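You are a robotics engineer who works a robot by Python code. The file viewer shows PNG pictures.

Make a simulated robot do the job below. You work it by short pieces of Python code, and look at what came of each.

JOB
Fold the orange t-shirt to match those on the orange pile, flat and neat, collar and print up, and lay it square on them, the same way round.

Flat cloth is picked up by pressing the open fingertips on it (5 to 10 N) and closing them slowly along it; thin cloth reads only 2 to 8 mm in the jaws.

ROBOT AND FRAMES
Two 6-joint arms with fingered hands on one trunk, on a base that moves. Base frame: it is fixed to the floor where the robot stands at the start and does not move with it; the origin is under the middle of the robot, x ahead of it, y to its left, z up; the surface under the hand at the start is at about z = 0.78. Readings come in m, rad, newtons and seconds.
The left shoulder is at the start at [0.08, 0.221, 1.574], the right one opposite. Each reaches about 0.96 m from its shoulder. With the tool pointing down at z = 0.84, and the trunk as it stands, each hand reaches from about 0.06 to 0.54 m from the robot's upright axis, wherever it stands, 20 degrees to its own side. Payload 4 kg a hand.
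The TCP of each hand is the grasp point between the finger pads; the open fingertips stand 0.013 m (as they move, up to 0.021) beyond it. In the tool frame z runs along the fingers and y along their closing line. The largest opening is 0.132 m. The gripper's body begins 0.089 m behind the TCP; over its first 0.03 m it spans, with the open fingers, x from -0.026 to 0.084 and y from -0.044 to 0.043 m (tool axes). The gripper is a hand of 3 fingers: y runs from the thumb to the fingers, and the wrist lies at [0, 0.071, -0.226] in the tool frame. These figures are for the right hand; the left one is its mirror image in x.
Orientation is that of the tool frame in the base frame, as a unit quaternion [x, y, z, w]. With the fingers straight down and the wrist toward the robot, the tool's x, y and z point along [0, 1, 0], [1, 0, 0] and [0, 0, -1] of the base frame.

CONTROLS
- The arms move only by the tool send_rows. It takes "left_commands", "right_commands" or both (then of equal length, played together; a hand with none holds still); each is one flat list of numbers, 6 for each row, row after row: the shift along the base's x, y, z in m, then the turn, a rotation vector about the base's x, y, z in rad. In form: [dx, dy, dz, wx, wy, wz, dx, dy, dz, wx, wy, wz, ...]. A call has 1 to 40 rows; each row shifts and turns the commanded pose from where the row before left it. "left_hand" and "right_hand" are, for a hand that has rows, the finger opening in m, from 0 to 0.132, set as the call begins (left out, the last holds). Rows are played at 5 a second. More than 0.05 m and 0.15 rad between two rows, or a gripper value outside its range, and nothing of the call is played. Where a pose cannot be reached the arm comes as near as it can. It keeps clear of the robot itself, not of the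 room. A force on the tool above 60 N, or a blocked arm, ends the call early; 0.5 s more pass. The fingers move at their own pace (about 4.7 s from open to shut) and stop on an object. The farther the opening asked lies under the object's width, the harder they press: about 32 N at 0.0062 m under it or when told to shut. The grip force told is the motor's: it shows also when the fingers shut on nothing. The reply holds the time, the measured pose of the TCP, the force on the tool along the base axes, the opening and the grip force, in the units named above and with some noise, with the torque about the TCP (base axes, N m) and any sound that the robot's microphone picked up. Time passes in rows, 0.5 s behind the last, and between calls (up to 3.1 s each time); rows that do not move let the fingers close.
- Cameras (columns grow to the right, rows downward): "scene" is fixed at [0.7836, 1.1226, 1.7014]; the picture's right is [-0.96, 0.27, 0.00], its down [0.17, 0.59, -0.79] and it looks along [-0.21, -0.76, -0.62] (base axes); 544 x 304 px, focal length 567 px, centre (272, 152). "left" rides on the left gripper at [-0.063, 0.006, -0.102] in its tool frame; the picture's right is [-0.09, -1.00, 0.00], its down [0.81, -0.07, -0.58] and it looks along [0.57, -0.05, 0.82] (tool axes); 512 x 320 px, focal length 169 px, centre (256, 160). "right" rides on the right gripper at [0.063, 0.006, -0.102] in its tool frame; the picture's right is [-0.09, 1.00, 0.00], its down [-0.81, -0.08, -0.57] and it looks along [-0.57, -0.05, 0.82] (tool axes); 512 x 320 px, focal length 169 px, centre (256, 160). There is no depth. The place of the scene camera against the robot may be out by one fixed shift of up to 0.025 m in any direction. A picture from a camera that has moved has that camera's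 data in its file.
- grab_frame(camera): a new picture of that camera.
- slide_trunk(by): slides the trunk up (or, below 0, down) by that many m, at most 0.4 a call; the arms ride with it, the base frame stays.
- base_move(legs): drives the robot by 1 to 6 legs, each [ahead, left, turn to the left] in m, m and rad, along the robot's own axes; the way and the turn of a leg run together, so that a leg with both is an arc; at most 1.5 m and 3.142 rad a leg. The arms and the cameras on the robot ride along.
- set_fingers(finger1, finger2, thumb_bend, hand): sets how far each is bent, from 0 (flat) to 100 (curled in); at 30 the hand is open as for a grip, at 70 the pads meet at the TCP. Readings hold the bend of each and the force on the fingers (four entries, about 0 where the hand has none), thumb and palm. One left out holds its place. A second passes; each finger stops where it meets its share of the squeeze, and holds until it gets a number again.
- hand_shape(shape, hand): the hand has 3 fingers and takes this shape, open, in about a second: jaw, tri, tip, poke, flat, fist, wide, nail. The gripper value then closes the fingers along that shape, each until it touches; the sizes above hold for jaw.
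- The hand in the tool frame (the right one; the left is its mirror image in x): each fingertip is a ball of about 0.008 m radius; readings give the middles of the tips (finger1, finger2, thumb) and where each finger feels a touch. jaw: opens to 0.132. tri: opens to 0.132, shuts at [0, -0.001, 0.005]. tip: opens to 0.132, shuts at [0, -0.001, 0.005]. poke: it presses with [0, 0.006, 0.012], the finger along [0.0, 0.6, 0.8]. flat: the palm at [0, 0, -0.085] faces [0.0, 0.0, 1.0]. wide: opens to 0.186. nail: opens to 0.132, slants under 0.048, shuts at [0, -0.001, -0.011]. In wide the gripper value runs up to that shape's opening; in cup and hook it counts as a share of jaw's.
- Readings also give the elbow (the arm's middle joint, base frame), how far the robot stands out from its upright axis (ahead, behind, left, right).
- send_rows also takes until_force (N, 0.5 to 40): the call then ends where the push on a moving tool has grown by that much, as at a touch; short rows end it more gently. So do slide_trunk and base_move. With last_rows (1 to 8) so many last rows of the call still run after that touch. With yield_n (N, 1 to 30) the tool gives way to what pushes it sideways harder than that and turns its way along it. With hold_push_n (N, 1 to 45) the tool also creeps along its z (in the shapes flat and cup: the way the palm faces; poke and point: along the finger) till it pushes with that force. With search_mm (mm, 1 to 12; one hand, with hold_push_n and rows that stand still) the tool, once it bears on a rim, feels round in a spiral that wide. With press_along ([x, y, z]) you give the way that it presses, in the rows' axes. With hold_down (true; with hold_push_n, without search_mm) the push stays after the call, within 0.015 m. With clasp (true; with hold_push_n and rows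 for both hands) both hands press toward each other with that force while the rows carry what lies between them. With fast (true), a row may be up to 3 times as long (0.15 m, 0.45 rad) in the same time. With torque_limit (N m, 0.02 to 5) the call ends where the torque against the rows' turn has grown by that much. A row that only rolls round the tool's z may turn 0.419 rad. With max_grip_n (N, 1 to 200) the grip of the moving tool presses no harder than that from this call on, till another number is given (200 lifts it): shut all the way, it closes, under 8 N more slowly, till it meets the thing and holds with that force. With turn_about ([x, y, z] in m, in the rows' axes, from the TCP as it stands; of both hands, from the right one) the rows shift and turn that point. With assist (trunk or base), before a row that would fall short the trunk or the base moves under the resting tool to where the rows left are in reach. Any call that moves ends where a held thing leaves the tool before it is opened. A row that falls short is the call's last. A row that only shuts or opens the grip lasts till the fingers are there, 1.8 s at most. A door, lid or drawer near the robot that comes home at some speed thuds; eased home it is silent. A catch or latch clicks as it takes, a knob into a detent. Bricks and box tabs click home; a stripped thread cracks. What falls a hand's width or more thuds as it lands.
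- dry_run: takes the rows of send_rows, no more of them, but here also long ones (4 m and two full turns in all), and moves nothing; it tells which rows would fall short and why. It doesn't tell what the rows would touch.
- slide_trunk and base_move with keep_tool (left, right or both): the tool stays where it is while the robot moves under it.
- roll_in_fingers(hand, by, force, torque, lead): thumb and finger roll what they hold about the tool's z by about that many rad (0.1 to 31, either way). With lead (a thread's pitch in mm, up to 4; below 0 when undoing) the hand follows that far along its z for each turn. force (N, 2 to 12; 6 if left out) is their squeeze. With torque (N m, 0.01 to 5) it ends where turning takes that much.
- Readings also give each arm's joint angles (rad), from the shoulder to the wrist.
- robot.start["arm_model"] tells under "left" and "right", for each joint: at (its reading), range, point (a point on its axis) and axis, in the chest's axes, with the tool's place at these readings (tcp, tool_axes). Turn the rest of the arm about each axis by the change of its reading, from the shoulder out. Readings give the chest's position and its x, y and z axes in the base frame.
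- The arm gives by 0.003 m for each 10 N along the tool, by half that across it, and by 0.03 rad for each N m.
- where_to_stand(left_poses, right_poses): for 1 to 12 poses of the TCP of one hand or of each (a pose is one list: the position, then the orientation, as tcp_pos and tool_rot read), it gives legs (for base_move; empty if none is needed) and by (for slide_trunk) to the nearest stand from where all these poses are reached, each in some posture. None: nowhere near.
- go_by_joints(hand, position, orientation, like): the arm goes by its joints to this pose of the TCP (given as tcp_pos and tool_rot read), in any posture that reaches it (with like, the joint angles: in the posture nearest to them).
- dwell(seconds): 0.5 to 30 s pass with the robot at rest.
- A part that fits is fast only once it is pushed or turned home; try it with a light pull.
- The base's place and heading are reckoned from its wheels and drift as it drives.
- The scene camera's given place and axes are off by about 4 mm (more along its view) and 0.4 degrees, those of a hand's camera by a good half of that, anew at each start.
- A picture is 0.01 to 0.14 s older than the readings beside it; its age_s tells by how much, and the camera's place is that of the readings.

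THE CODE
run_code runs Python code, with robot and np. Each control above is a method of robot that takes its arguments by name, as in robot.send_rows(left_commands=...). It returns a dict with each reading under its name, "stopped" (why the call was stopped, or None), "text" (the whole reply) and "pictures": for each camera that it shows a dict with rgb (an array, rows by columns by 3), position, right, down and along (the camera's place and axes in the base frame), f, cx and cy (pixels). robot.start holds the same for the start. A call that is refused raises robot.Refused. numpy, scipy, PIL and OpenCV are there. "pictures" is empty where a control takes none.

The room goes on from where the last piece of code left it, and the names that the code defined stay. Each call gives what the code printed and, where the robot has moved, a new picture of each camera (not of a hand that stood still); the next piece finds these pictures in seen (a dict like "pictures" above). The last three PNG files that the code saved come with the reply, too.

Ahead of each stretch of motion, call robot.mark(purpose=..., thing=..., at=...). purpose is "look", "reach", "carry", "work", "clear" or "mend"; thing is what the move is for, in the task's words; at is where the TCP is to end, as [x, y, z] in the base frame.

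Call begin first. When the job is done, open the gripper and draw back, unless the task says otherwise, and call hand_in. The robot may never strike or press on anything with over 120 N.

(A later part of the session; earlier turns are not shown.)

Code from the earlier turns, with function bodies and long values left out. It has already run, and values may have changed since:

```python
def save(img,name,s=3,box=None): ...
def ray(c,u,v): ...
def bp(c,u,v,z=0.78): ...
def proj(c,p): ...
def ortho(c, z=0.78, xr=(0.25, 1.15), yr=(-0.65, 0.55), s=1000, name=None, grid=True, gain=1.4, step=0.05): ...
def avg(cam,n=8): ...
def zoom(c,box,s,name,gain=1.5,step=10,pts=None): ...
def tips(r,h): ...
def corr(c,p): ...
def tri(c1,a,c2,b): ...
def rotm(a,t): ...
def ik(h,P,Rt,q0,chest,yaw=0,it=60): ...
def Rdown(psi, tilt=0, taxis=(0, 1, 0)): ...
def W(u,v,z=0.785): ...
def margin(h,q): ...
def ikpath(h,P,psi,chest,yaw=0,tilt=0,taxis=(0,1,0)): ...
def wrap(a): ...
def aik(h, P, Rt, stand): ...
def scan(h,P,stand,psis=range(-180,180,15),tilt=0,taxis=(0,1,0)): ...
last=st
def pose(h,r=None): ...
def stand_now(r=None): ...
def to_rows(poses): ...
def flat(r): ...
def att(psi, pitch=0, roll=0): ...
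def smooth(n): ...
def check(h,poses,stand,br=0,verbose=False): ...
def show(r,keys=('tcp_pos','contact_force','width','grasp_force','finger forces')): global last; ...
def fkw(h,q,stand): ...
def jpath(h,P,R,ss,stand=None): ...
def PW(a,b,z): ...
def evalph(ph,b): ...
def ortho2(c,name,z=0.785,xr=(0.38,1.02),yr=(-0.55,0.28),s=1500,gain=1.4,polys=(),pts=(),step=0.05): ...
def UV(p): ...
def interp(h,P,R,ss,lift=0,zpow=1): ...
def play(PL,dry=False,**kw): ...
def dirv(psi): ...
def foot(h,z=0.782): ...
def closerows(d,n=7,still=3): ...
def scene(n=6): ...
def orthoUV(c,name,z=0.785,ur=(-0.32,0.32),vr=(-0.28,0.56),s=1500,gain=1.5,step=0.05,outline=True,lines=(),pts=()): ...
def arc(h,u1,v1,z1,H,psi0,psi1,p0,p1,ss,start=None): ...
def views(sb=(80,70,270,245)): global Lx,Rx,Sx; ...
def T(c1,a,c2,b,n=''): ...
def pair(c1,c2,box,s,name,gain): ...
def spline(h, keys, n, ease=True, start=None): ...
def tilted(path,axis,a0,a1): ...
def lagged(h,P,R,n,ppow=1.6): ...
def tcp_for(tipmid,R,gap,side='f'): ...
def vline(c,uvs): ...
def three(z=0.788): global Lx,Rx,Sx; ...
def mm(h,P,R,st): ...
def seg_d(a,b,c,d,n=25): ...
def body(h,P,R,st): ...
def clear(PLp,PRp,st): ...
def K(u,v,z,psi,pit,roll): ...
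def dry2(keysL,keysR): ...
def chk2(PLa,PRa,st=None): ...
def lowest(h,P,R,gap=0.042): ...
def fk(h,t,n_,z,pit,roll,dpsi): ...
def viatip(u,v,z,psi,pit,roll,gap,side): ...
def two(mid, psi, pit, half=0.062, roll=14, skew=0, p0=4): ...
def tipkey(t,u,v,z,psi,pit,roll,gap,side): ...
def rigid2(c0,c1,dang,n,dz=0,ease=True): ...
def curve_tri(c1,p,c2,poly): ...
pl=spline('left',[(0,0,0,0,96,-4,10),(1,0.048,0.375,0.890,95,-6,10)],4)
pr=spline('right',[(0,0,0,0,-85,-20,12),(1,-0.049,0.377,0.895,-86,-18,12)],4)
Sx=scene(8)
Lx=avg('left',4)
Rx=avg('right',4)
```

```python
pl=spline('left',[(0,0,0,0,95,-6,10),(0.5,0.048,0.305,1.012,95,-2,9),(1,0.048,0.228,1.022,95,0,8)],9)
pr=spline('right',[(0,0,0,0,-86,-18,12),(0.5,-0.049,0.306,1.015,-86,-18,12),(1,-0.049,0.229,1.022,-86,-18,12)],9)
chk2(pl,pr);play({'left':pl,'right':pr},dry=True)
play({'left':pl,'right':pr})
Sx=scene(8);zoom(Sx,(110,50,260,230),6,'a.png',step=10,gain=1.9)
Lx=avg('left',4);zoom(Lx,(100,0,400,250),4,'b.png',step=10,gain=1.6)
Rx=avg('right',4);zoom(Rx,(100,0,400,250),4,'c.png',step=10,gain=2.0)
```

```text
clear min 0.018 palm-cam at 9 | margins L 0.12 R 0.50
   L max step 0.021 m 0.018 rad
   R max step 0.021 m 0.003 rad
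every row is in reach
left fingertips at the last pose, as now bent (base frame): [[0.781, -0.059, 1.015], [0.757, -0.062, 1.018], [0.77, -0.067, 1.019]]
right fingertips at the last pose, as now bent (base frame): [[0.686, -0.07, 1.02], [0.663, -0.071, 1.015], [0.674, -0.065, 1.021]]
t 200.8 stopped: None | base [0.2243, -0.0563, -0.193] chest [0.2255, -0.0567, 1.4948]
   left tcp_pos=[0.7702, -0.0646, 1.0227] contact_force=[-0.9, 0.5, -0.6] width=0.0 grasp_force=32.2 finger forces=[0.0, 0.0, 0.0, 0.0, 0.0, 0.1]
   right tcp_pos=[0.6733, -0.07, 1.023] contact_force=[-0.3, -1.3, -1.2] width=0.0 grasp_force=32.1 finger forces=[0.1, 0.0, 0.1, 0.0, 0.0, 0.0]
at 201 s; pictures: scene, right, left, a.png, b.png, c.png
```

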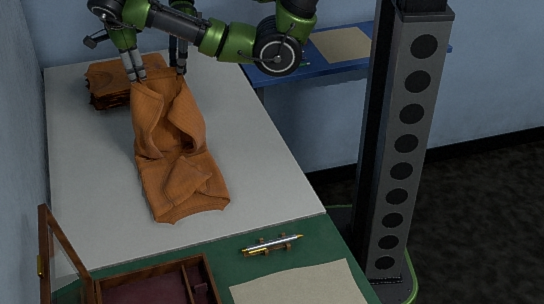

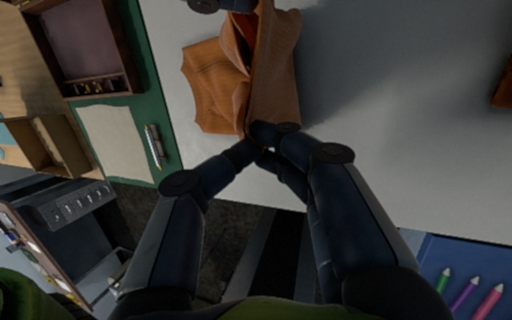

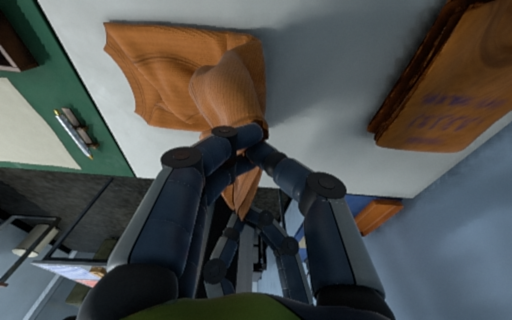

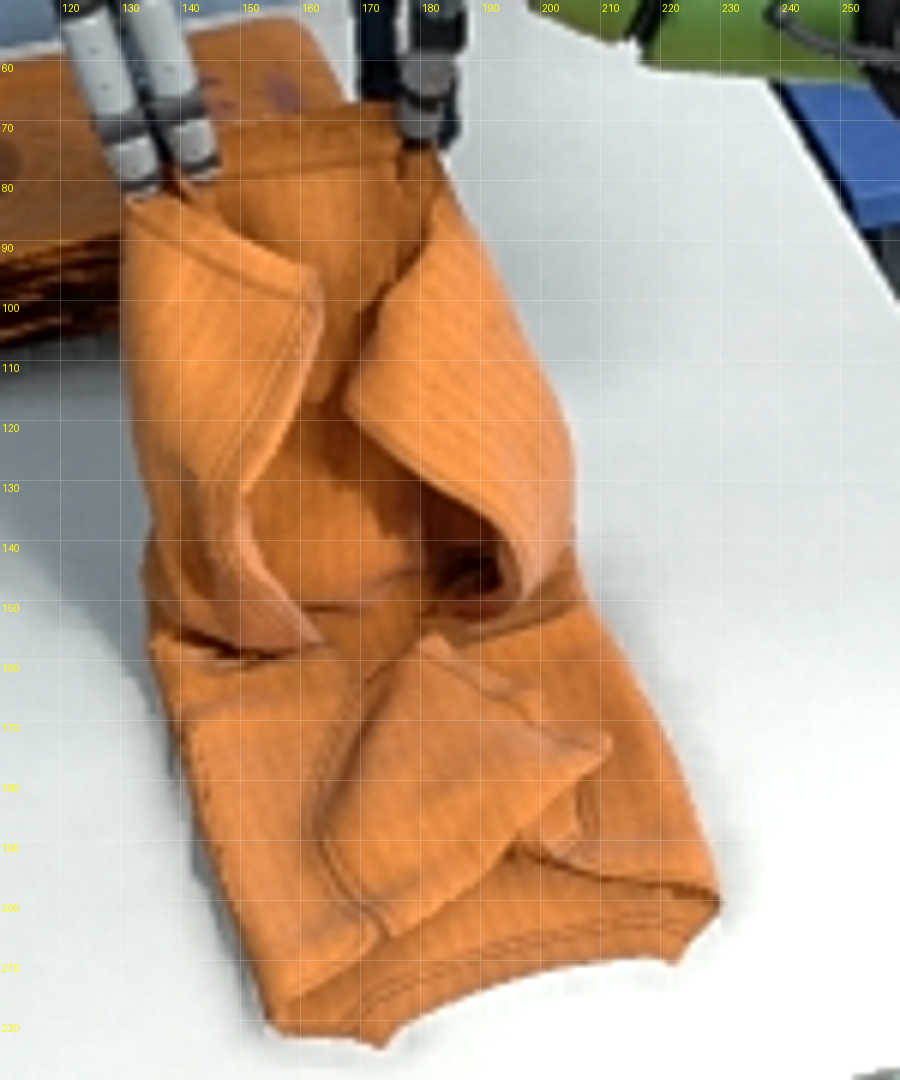

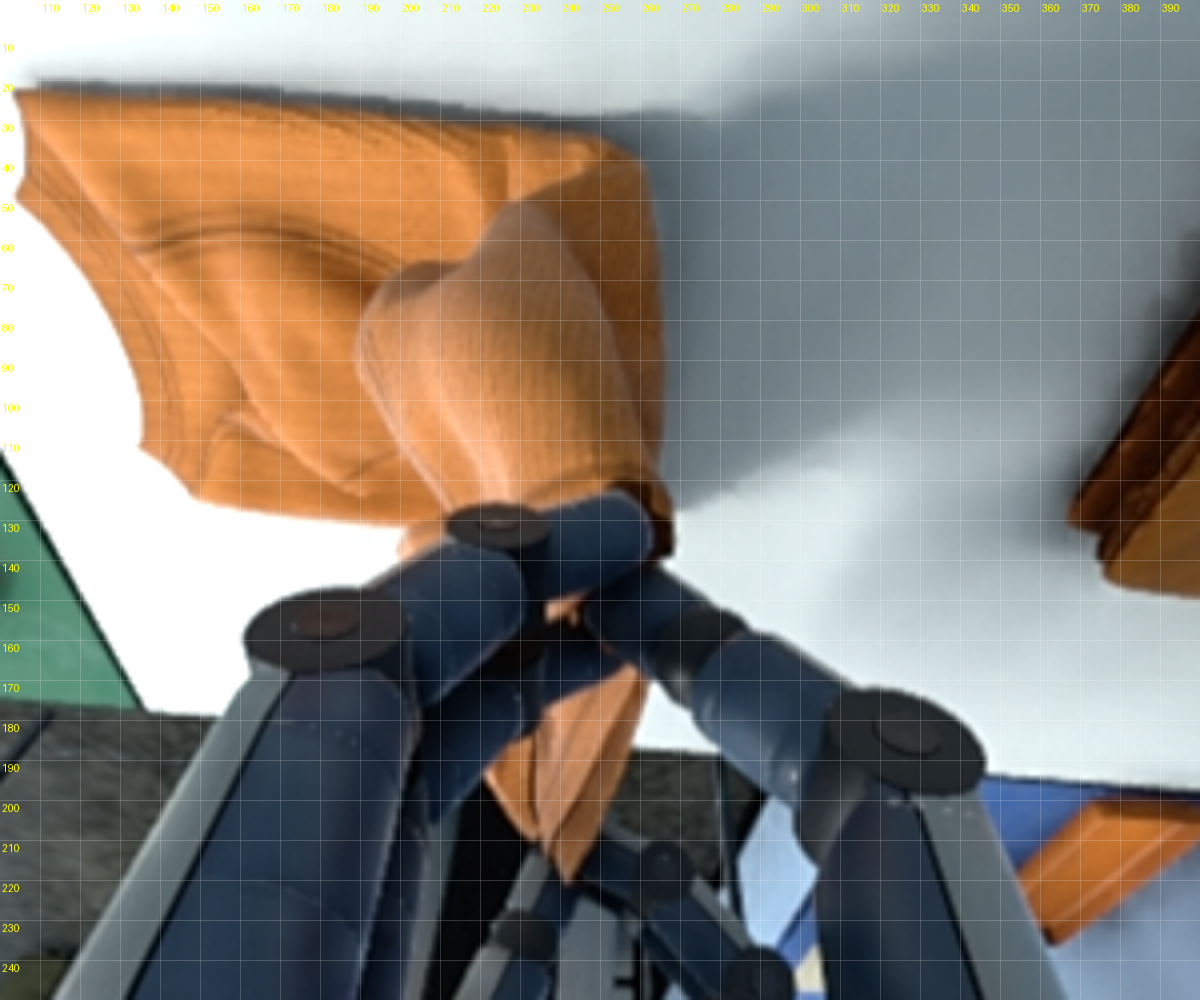

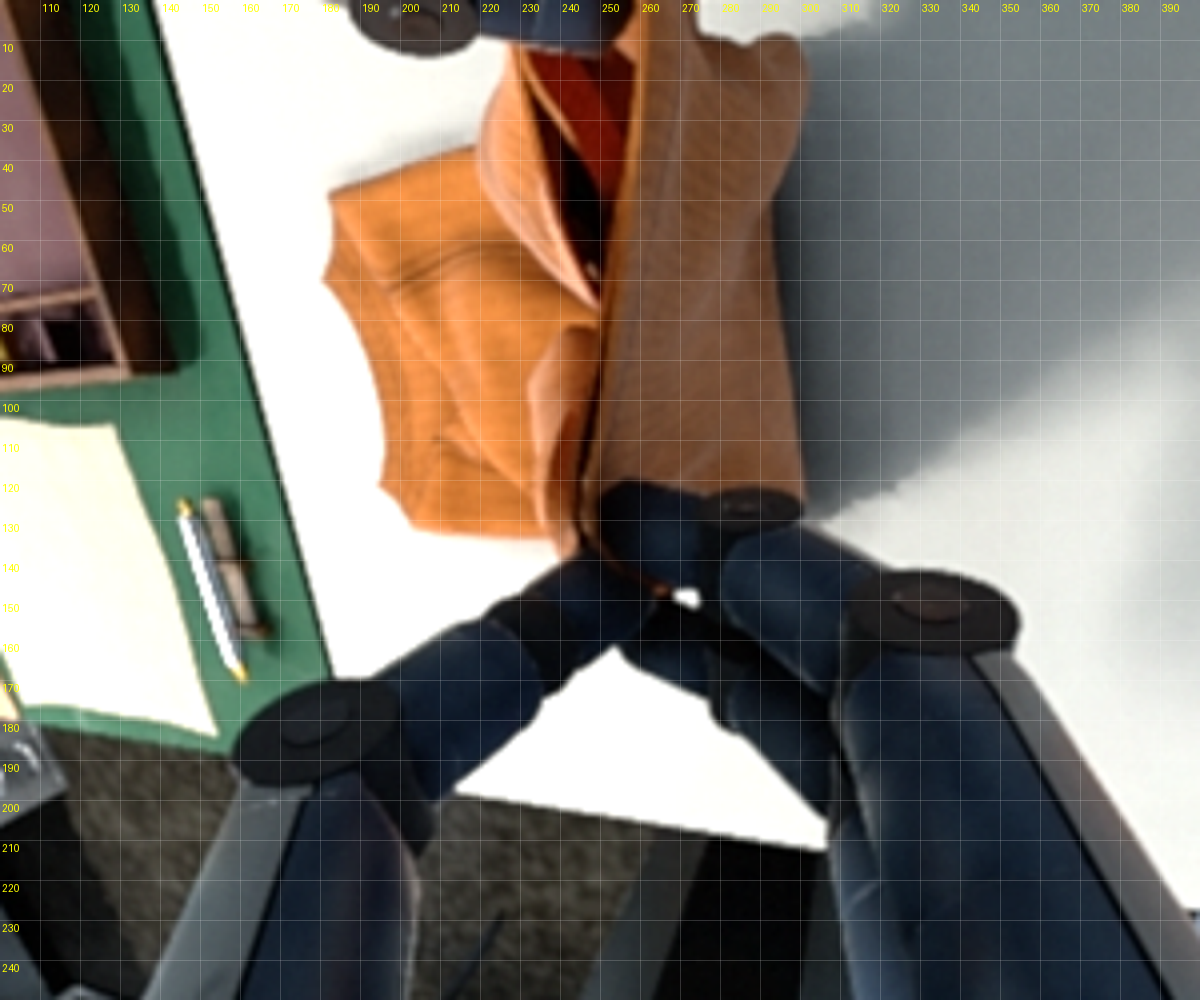

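```python
pl=spline('left',[(0,0,0,0,95,0,8),(0.35,0.048,0.310,1.003,94,-8,7),(0.7,0.048,0.385,0.948,93.5,-20,5),(1,0.048,0.432,0.878,93.5,-30,3)],13)
pr=spline('right',[(0,0,0,0,-86,-18,12),(0.35,-0.049,0.310,1.005,-86,-14,12),(0.7,-0.049,0.385,0.950,-86.5,-8,11),(1,-0.049,0.432,0.880,-86.5,-2,10)],13)
chk2(pl,pr);play({'left':pl,'right':pr},dry=True)
robot.mark(purpose='mend',thing='hem half of the orange t-shirt',at=list(W(0,0.462,0.82)))
play({'left':pl,'right':pr})
views()
orthoUV(Lx,'b.png',z=0.795,ur=(-0.16,0.16),vr=(0.12,0.56),s=2500,gain=1.3,outline=False,step=0.02)
orthoUV(Rx,'c.png',z=0.795,ur=(-0.16,0.16),vr=(0.12,0.56),s=2500,gain=2,outline=False,step=0.02)
```

```text
clear min 0.019 palm-cam at 1 | margins L 0.16 R 0.50
   L max step 0.026 m 0.061 rad
   R max step 0.026 m 0.031 rad
every row is in reach
left fingertips at the last pose, as now bent (base frame): [[0.77, 0.14, 0.871], [0.746, 0.139, 0.871], [0.758, 0.136, 0.876]]
right fingertips at the last pose, as now bent (base frame): [[0.674, 0.132, 0.877], [0.65, 0.13, 0.873], [0.662, 0.137, 0.876]]
t 204.9 stopped: None | base [0.2243, -0.0563, -0.193] chest [0.2254, -0.0547, 1.4948]
   left tcp_pos=[0.7577, 0.1389, 0.8773] contact_force=[-1.5, -0.1, 0.5] width=0.0 grasp_force=32.2 finger forces=[0.1, 0.1, 0.0, 0.1, 0.0, 0.0]
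   right tcp_pos=[0.661, 0.1334, 0.8796] contact_force=[-0.1, -0.5, -0.6] width=0.0 grasp_force=31.9 finger forces=[0.0, 0.1, 0.0, 0.0, 0.0, 0.0]
at 205 s; pictures: scene, right, left, a.png, b.png, c.png
```

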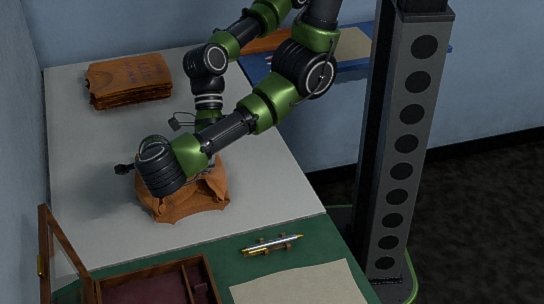

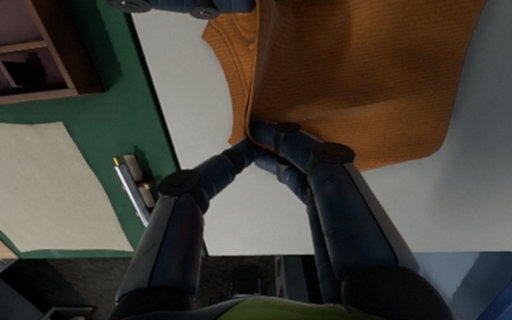

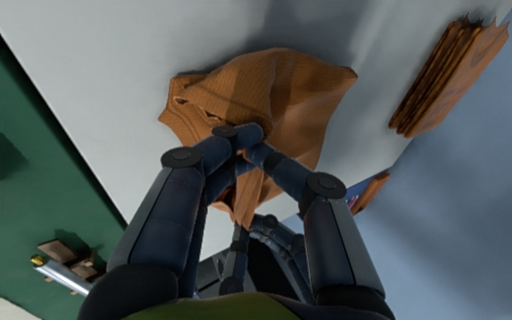

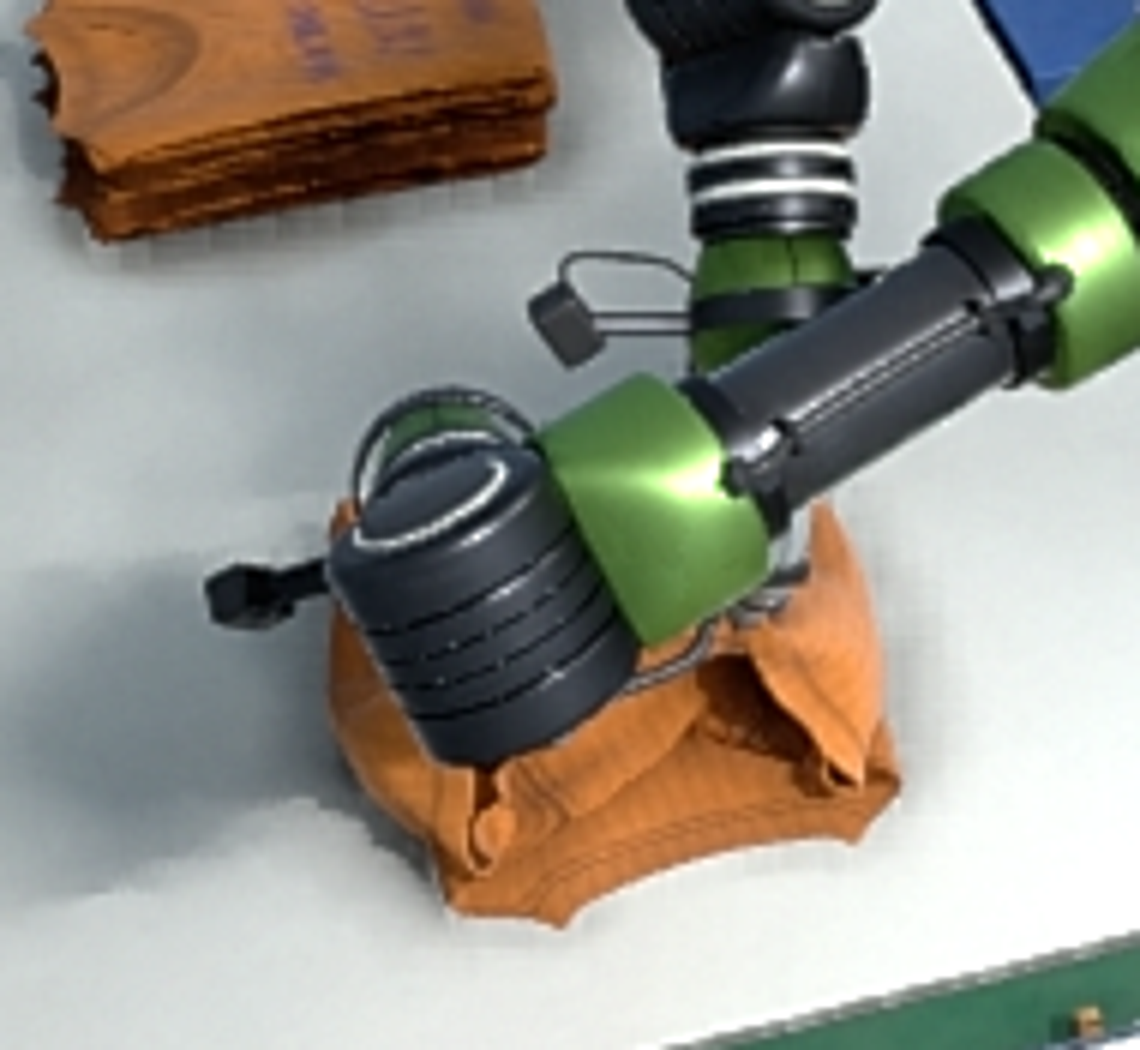

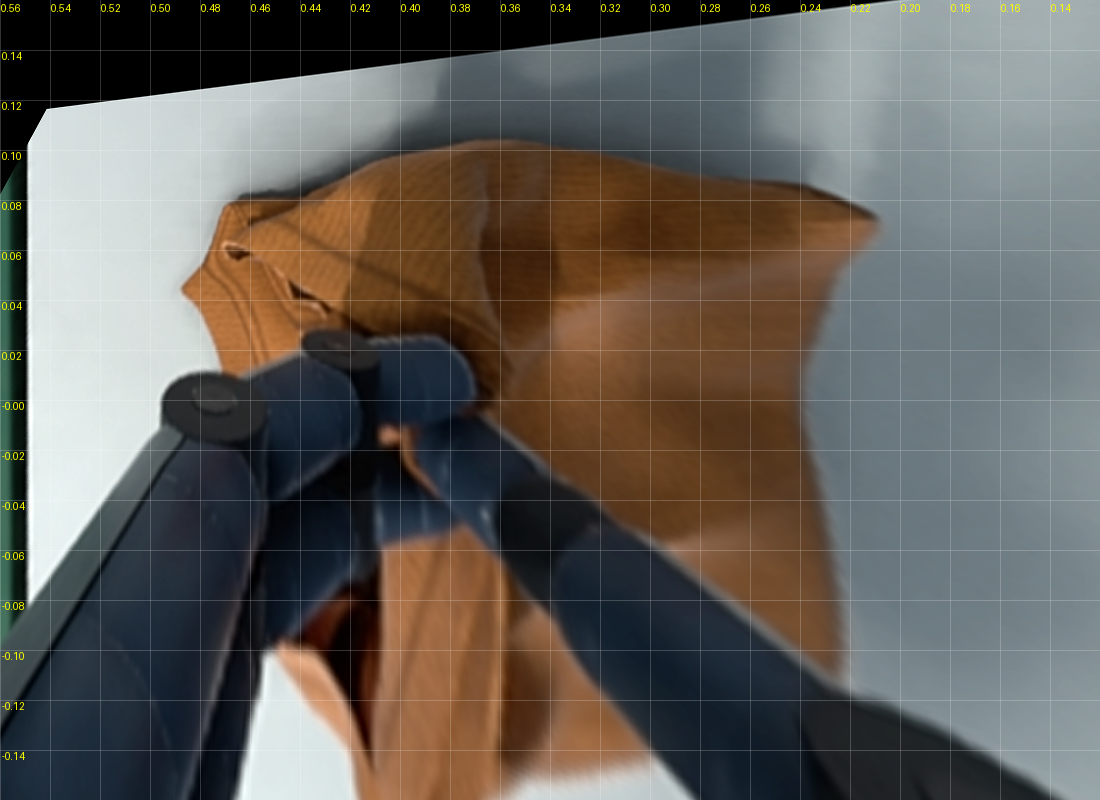

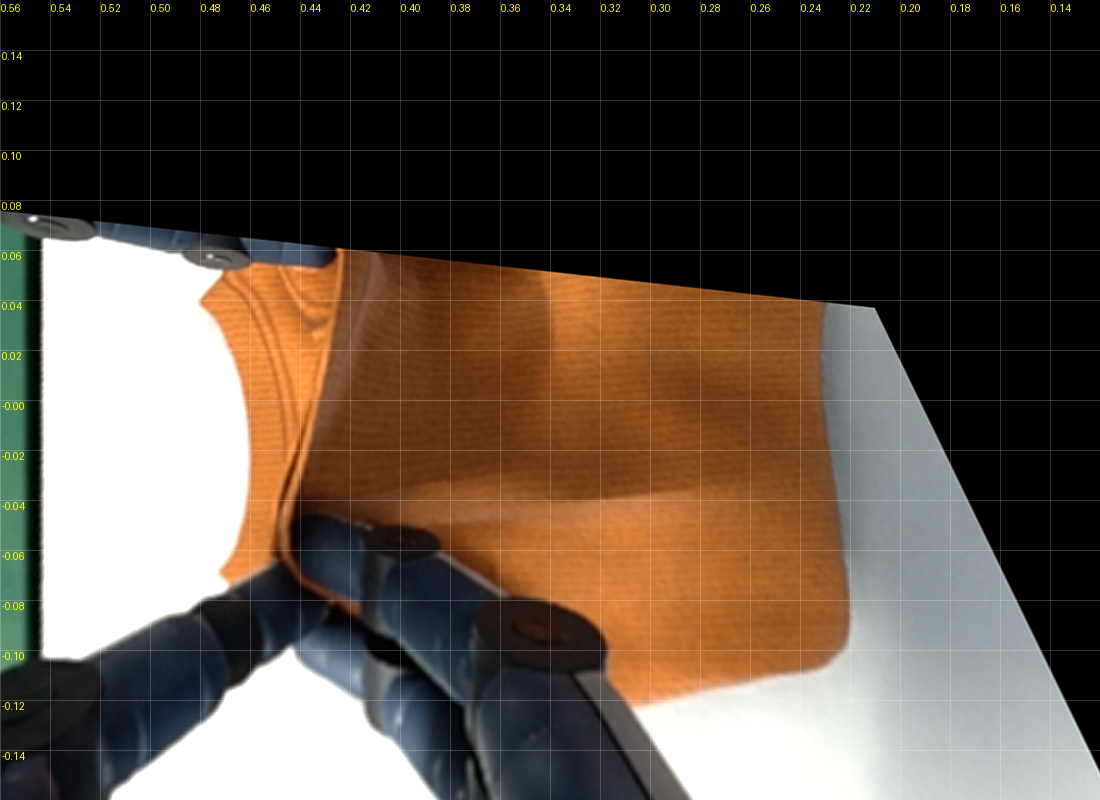

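```python
pl=spline('left',[(0,0,0,0,93.5,-30,3),(0.5,0.045,0.452,0.848,93.5,-36,2),(1,0.042,0.463,0.820,93.5,-40,1)],6)
pr=spline('right',[(0,0,0,0,-86.5,-2,10),(0.5,-0.052,0.452,0.848,-86.5,3,10),(1,-0.055,0.462,0.820,-86.5,8,10)],6)
chk2(pl,pr);play({'left':pl,'right':pr},dry=True)
play({'left':pl,'right':pr})
views()
orthoUV(Lx,'b.png',z=0.80,ur=(-0.16,0.16),vr=(0.12,0.56),s=2500,gain=1.3,outline=False,step=0.02)
orthoUV(Rx,'c.png',z=0.80,ur=(-0.16,0.16),vr=(0.12,0.56),s=2500,gain=2,outline=False,step=0.02)
```

```text
clear min 0.024 palm-cam at 6 | margins L 0.14 R 0.69
   L max step 0.014 m 0.039 rad
   R max step 0.014 m 0.036 rad
every row is in reach
left fingertips at the last pose, as now bent (base frame): [[0.762, 0.17, 0.814], [0.738, 0.168, 0.814], [0.75, 0.167, 0.819]]
right fingertips at the last pose, as now bent (base frame): [[0.666, 0.161, 0.818], [0.643, 0.158, 0.814], [0.654, 0.166, 0.816]]
t 206.7 stopped: None | base [0.2243, -0.0563, -0.193] chest [0.2257, -0.054, 1.4948]
   left tcp_pos=[0.7505, 0.1697, 0.8199] contact_force=[-2.6, -0.2, 0.9] width=0.0 grasp_force=31.7 finger forces=[0.0, 0.1, 0.0, 0.0, 0.0, 0.0]
   right tcp_pos=[0.6532, 0.1628, 0.8201] contact_force=[0.7, -0.7, 0.5] width=0.0 grasp_force=32.1 finger forces=[0.1, 0.0, 0.1, 0.0, 0.0, 0.1]
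at 207 s; pictures: scene, right, left, a.png, b.png, c.png
```

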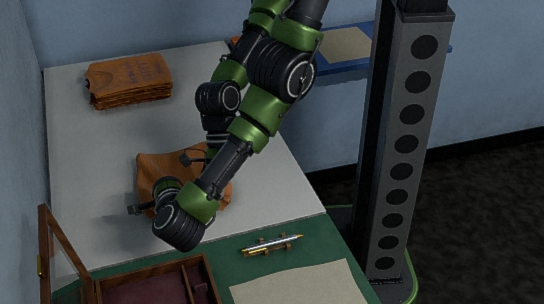

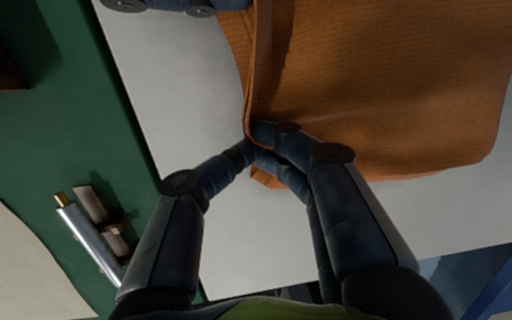

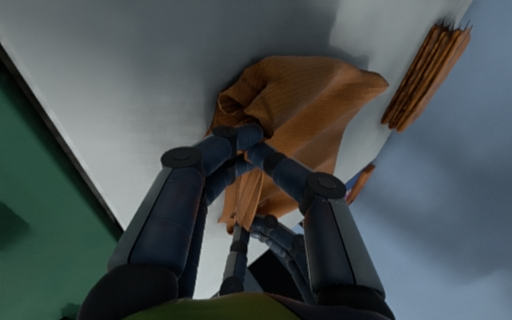

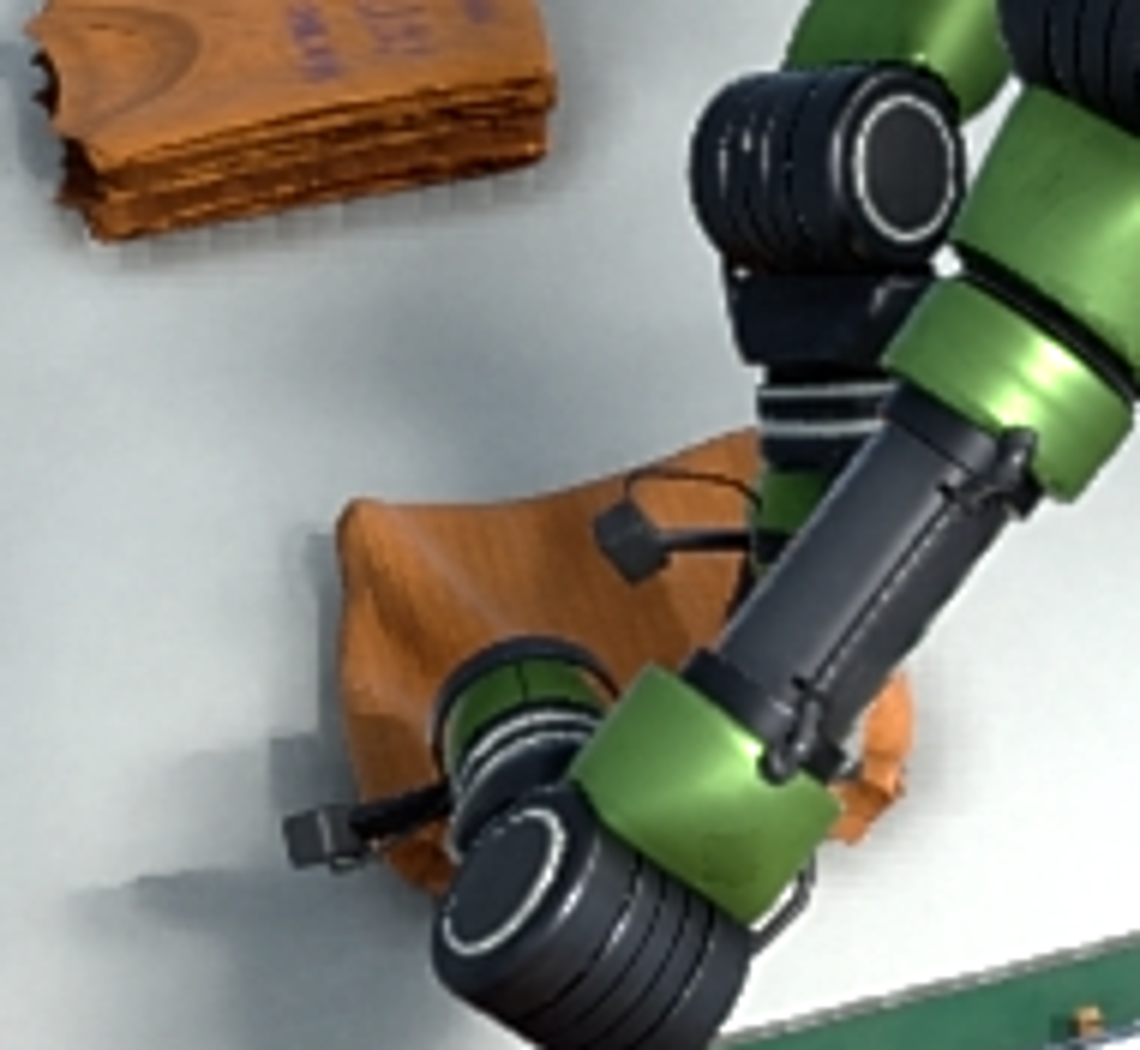

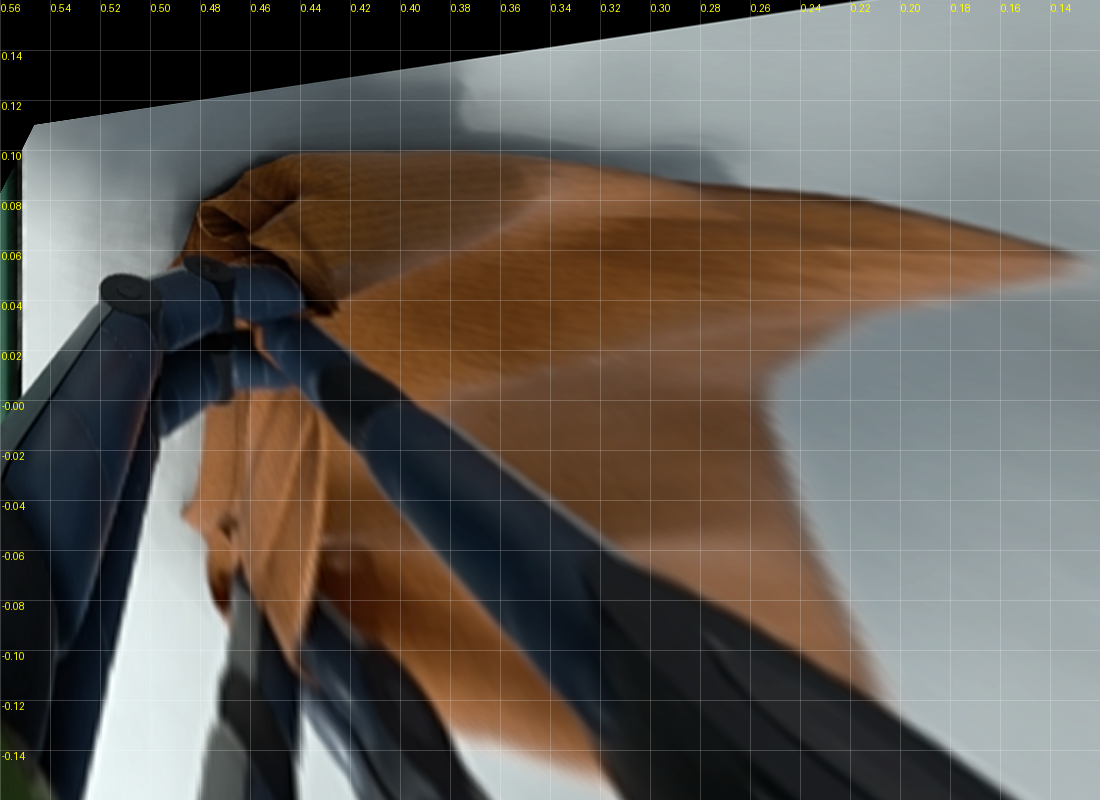

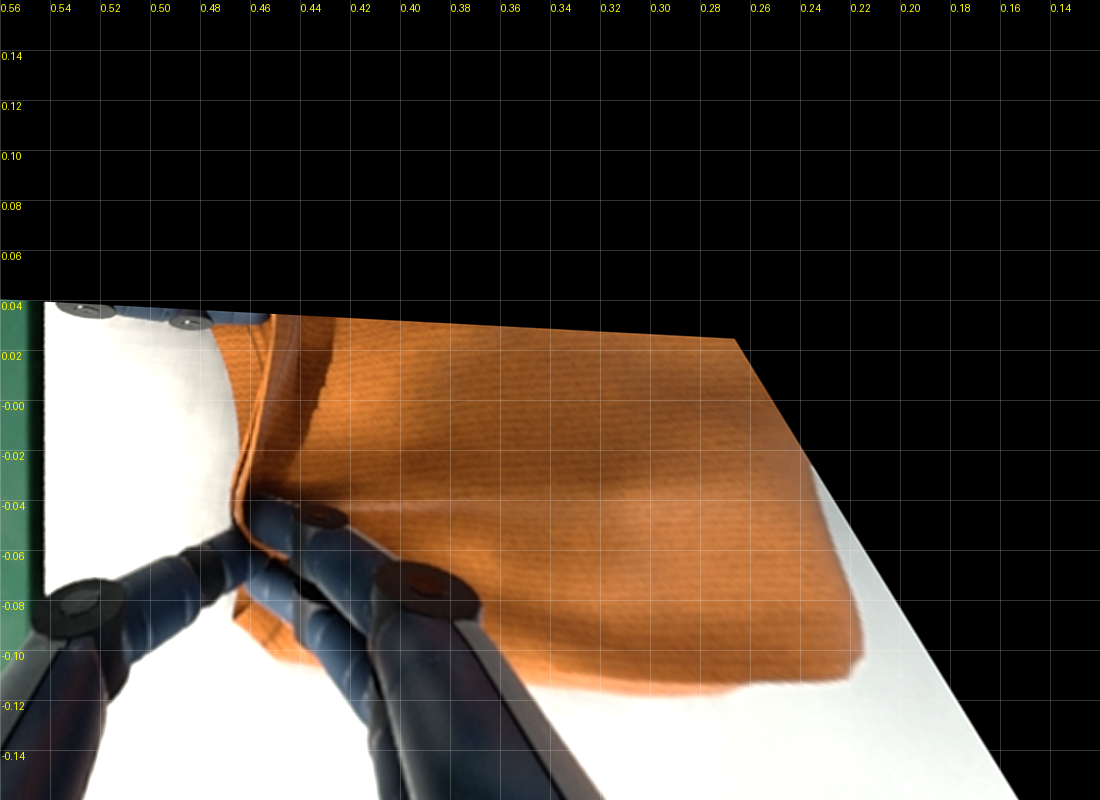

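```python
T(Sx,(138.5,153.5),Lx,(389,85),'far fold corner')
pl=spline('left',[(0,0,0,0,93.5,-40,1),(0.3,0.042,0.462,0.822,93.5,-36,1),(0.6,0.042,0.480,0.826,93.5,-28,2),(1,0.044,0.500,0.850,93.5,-22,4)],9,ease=False)
pr=spline('right',[(0,0,0,0,-86.5,8,10),(0.3,-0.055,0.463,0.821,-86.5,4,10),(0.6,-0.055,0.480,0.826,-86.5,-2,10),(1,-0.057,0.500,0.850,-86.5,-8,10)],9,ease=False)
chk2(pl,pr);play({'left':pl,'right':pr},dry=True)
robot.mark(purpose='clear',thing='hem of the orange t-shirt',at=list(W(-0.006,0.5,0.85)))
play({'left':pl,'right':pr},left_hand=0.022,right_hand=0.022)
views()
```

```text
far fold corner uv [0.0773 0.2655] z 0.8312 err 0.0038
clear min 0.021 palm-cam at 4 | margins L 0.14 R 0.68
   L max step 0.010 m 0.057 rad
   R max step 0.010 m 0.041 rad
every row is in reach
left fingertips at the last pose, as now bent (base frame): [[0.761, 0.208, 0.844], [0.737, 0.207, 0.844], [0.749, 0.204, 0.848]]
right fingertips at the last pose, as now bent (base frame): [[0.662, 0.199, 0.847], [0.638, 0.197, 0.843], [0.649, 0.204, 0.847]]
t 209.1 stopped: None | base [0.2243, -0.0563, -0.193] chest [0.2255, -0.0543, 1.4948]
   left tcp_pos=[0.7497, 0.2066, 0.8503] contact_force=[-1.5, 0.5, 0.3] width=0.0223 grasp_force=0.1 finger forces=[0.0, 0.0, 0.0, 0.1, 0.0, 0.1]
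   right tcp_pos=[0.6487, 0.1998, 0.8499] contact_force=[-1.1, -0.6, -1.2] width=0.0219 grasp_force=0.1 finger forces=[0.1, 0.0, 0.0, 0.1, 0.0, 0.0]
at 209 s; pictures: scene, right, left, a.png, b.png, c.png
```

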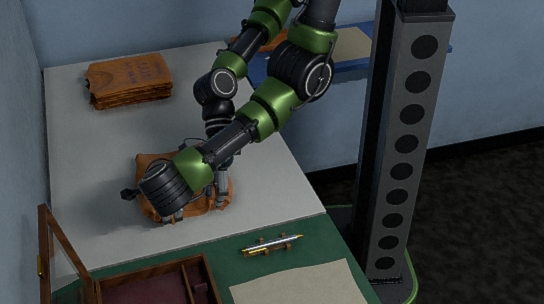

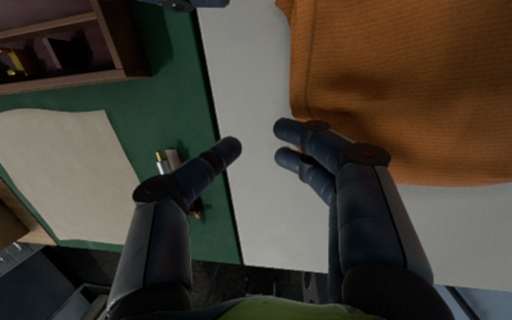

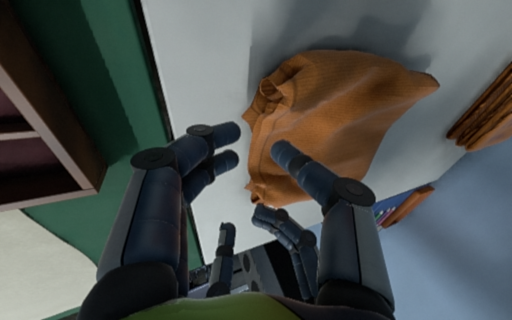

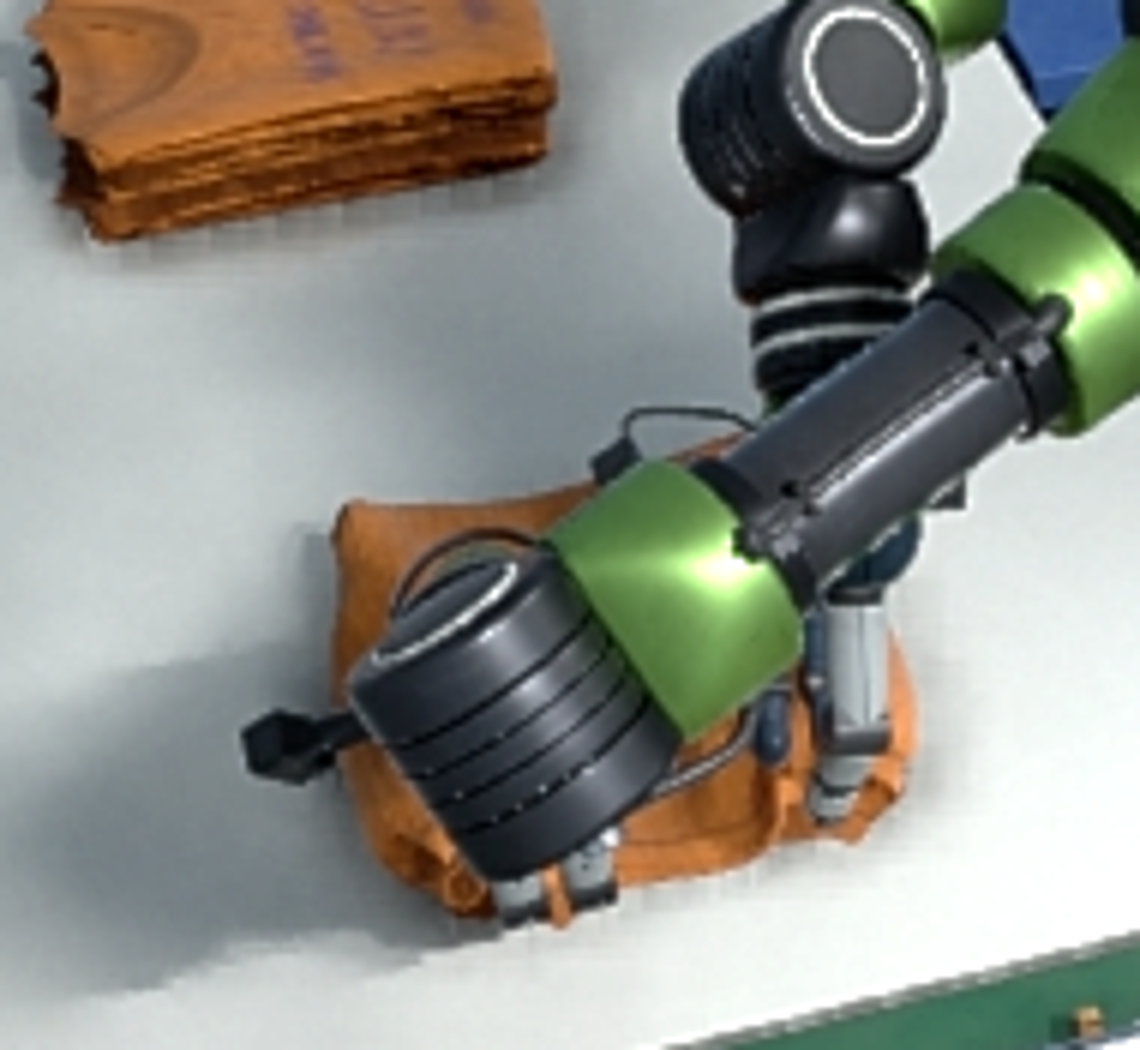

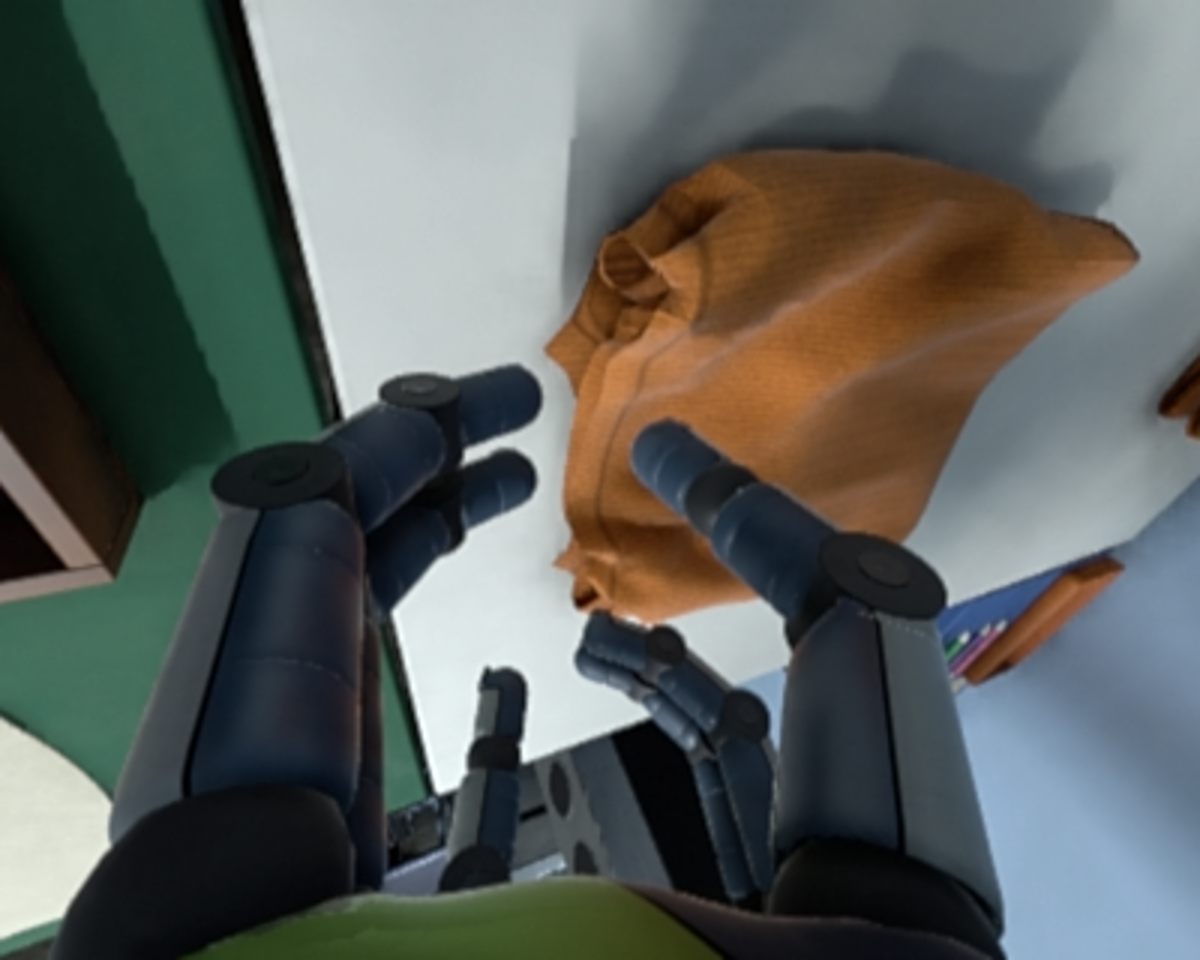

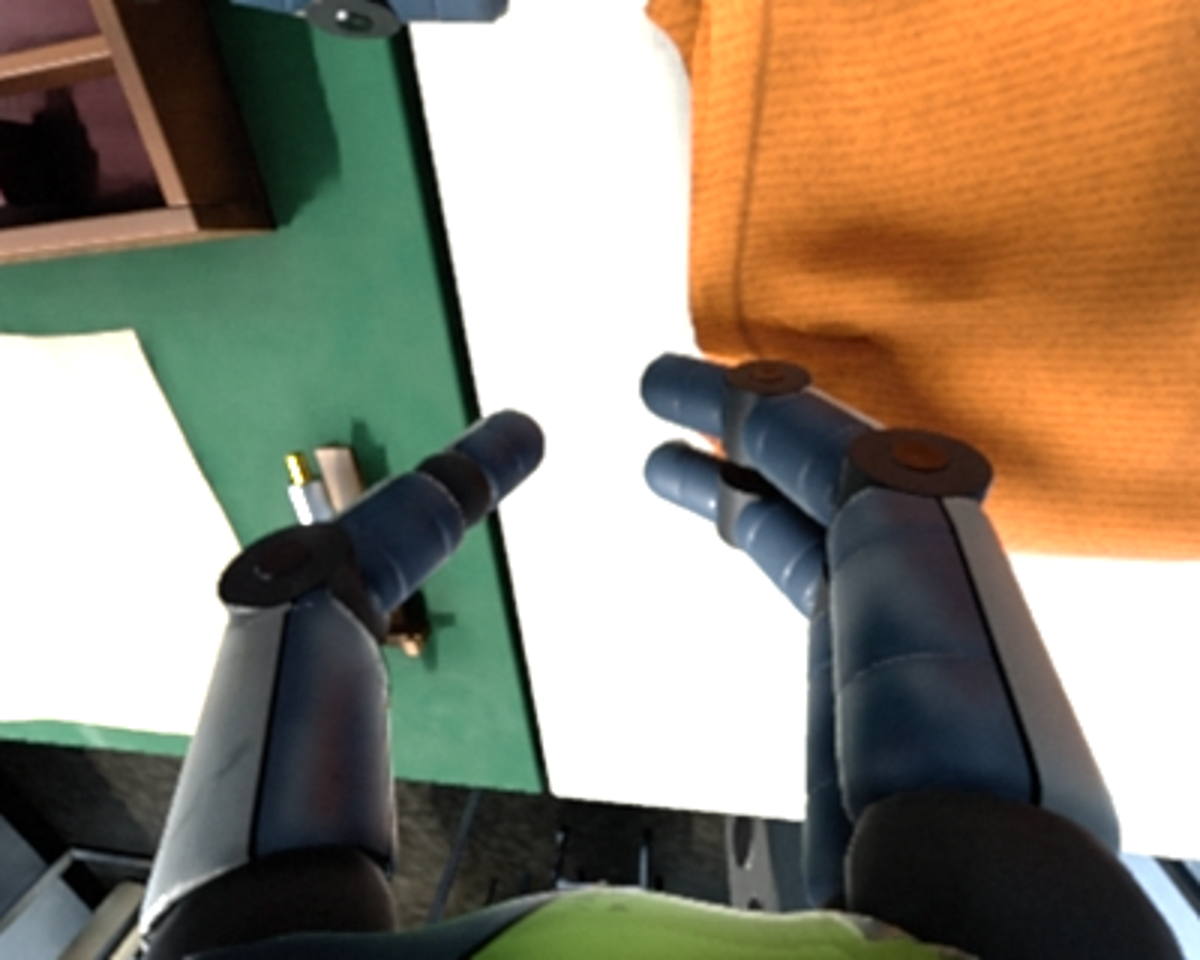

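```python
Sx=scene();Lx=avg('left',4);Rx=avg('right',4)
zoom(Sx,(0,0,544,304),3,'a.png',step=0,gain=1.6)
zoom(Lx,(0,0,512,320),3,'b.png',step=0,gain=1.3)
zoom(Rx,(0,0,512,320),3,'c.png',step=0,gain=2.2)
print(stand_now())
```

```text
(0.2243, -0.0563, -0.193, 1.4948)
at 209 s; pictures: a.png, b.png, c.png
```

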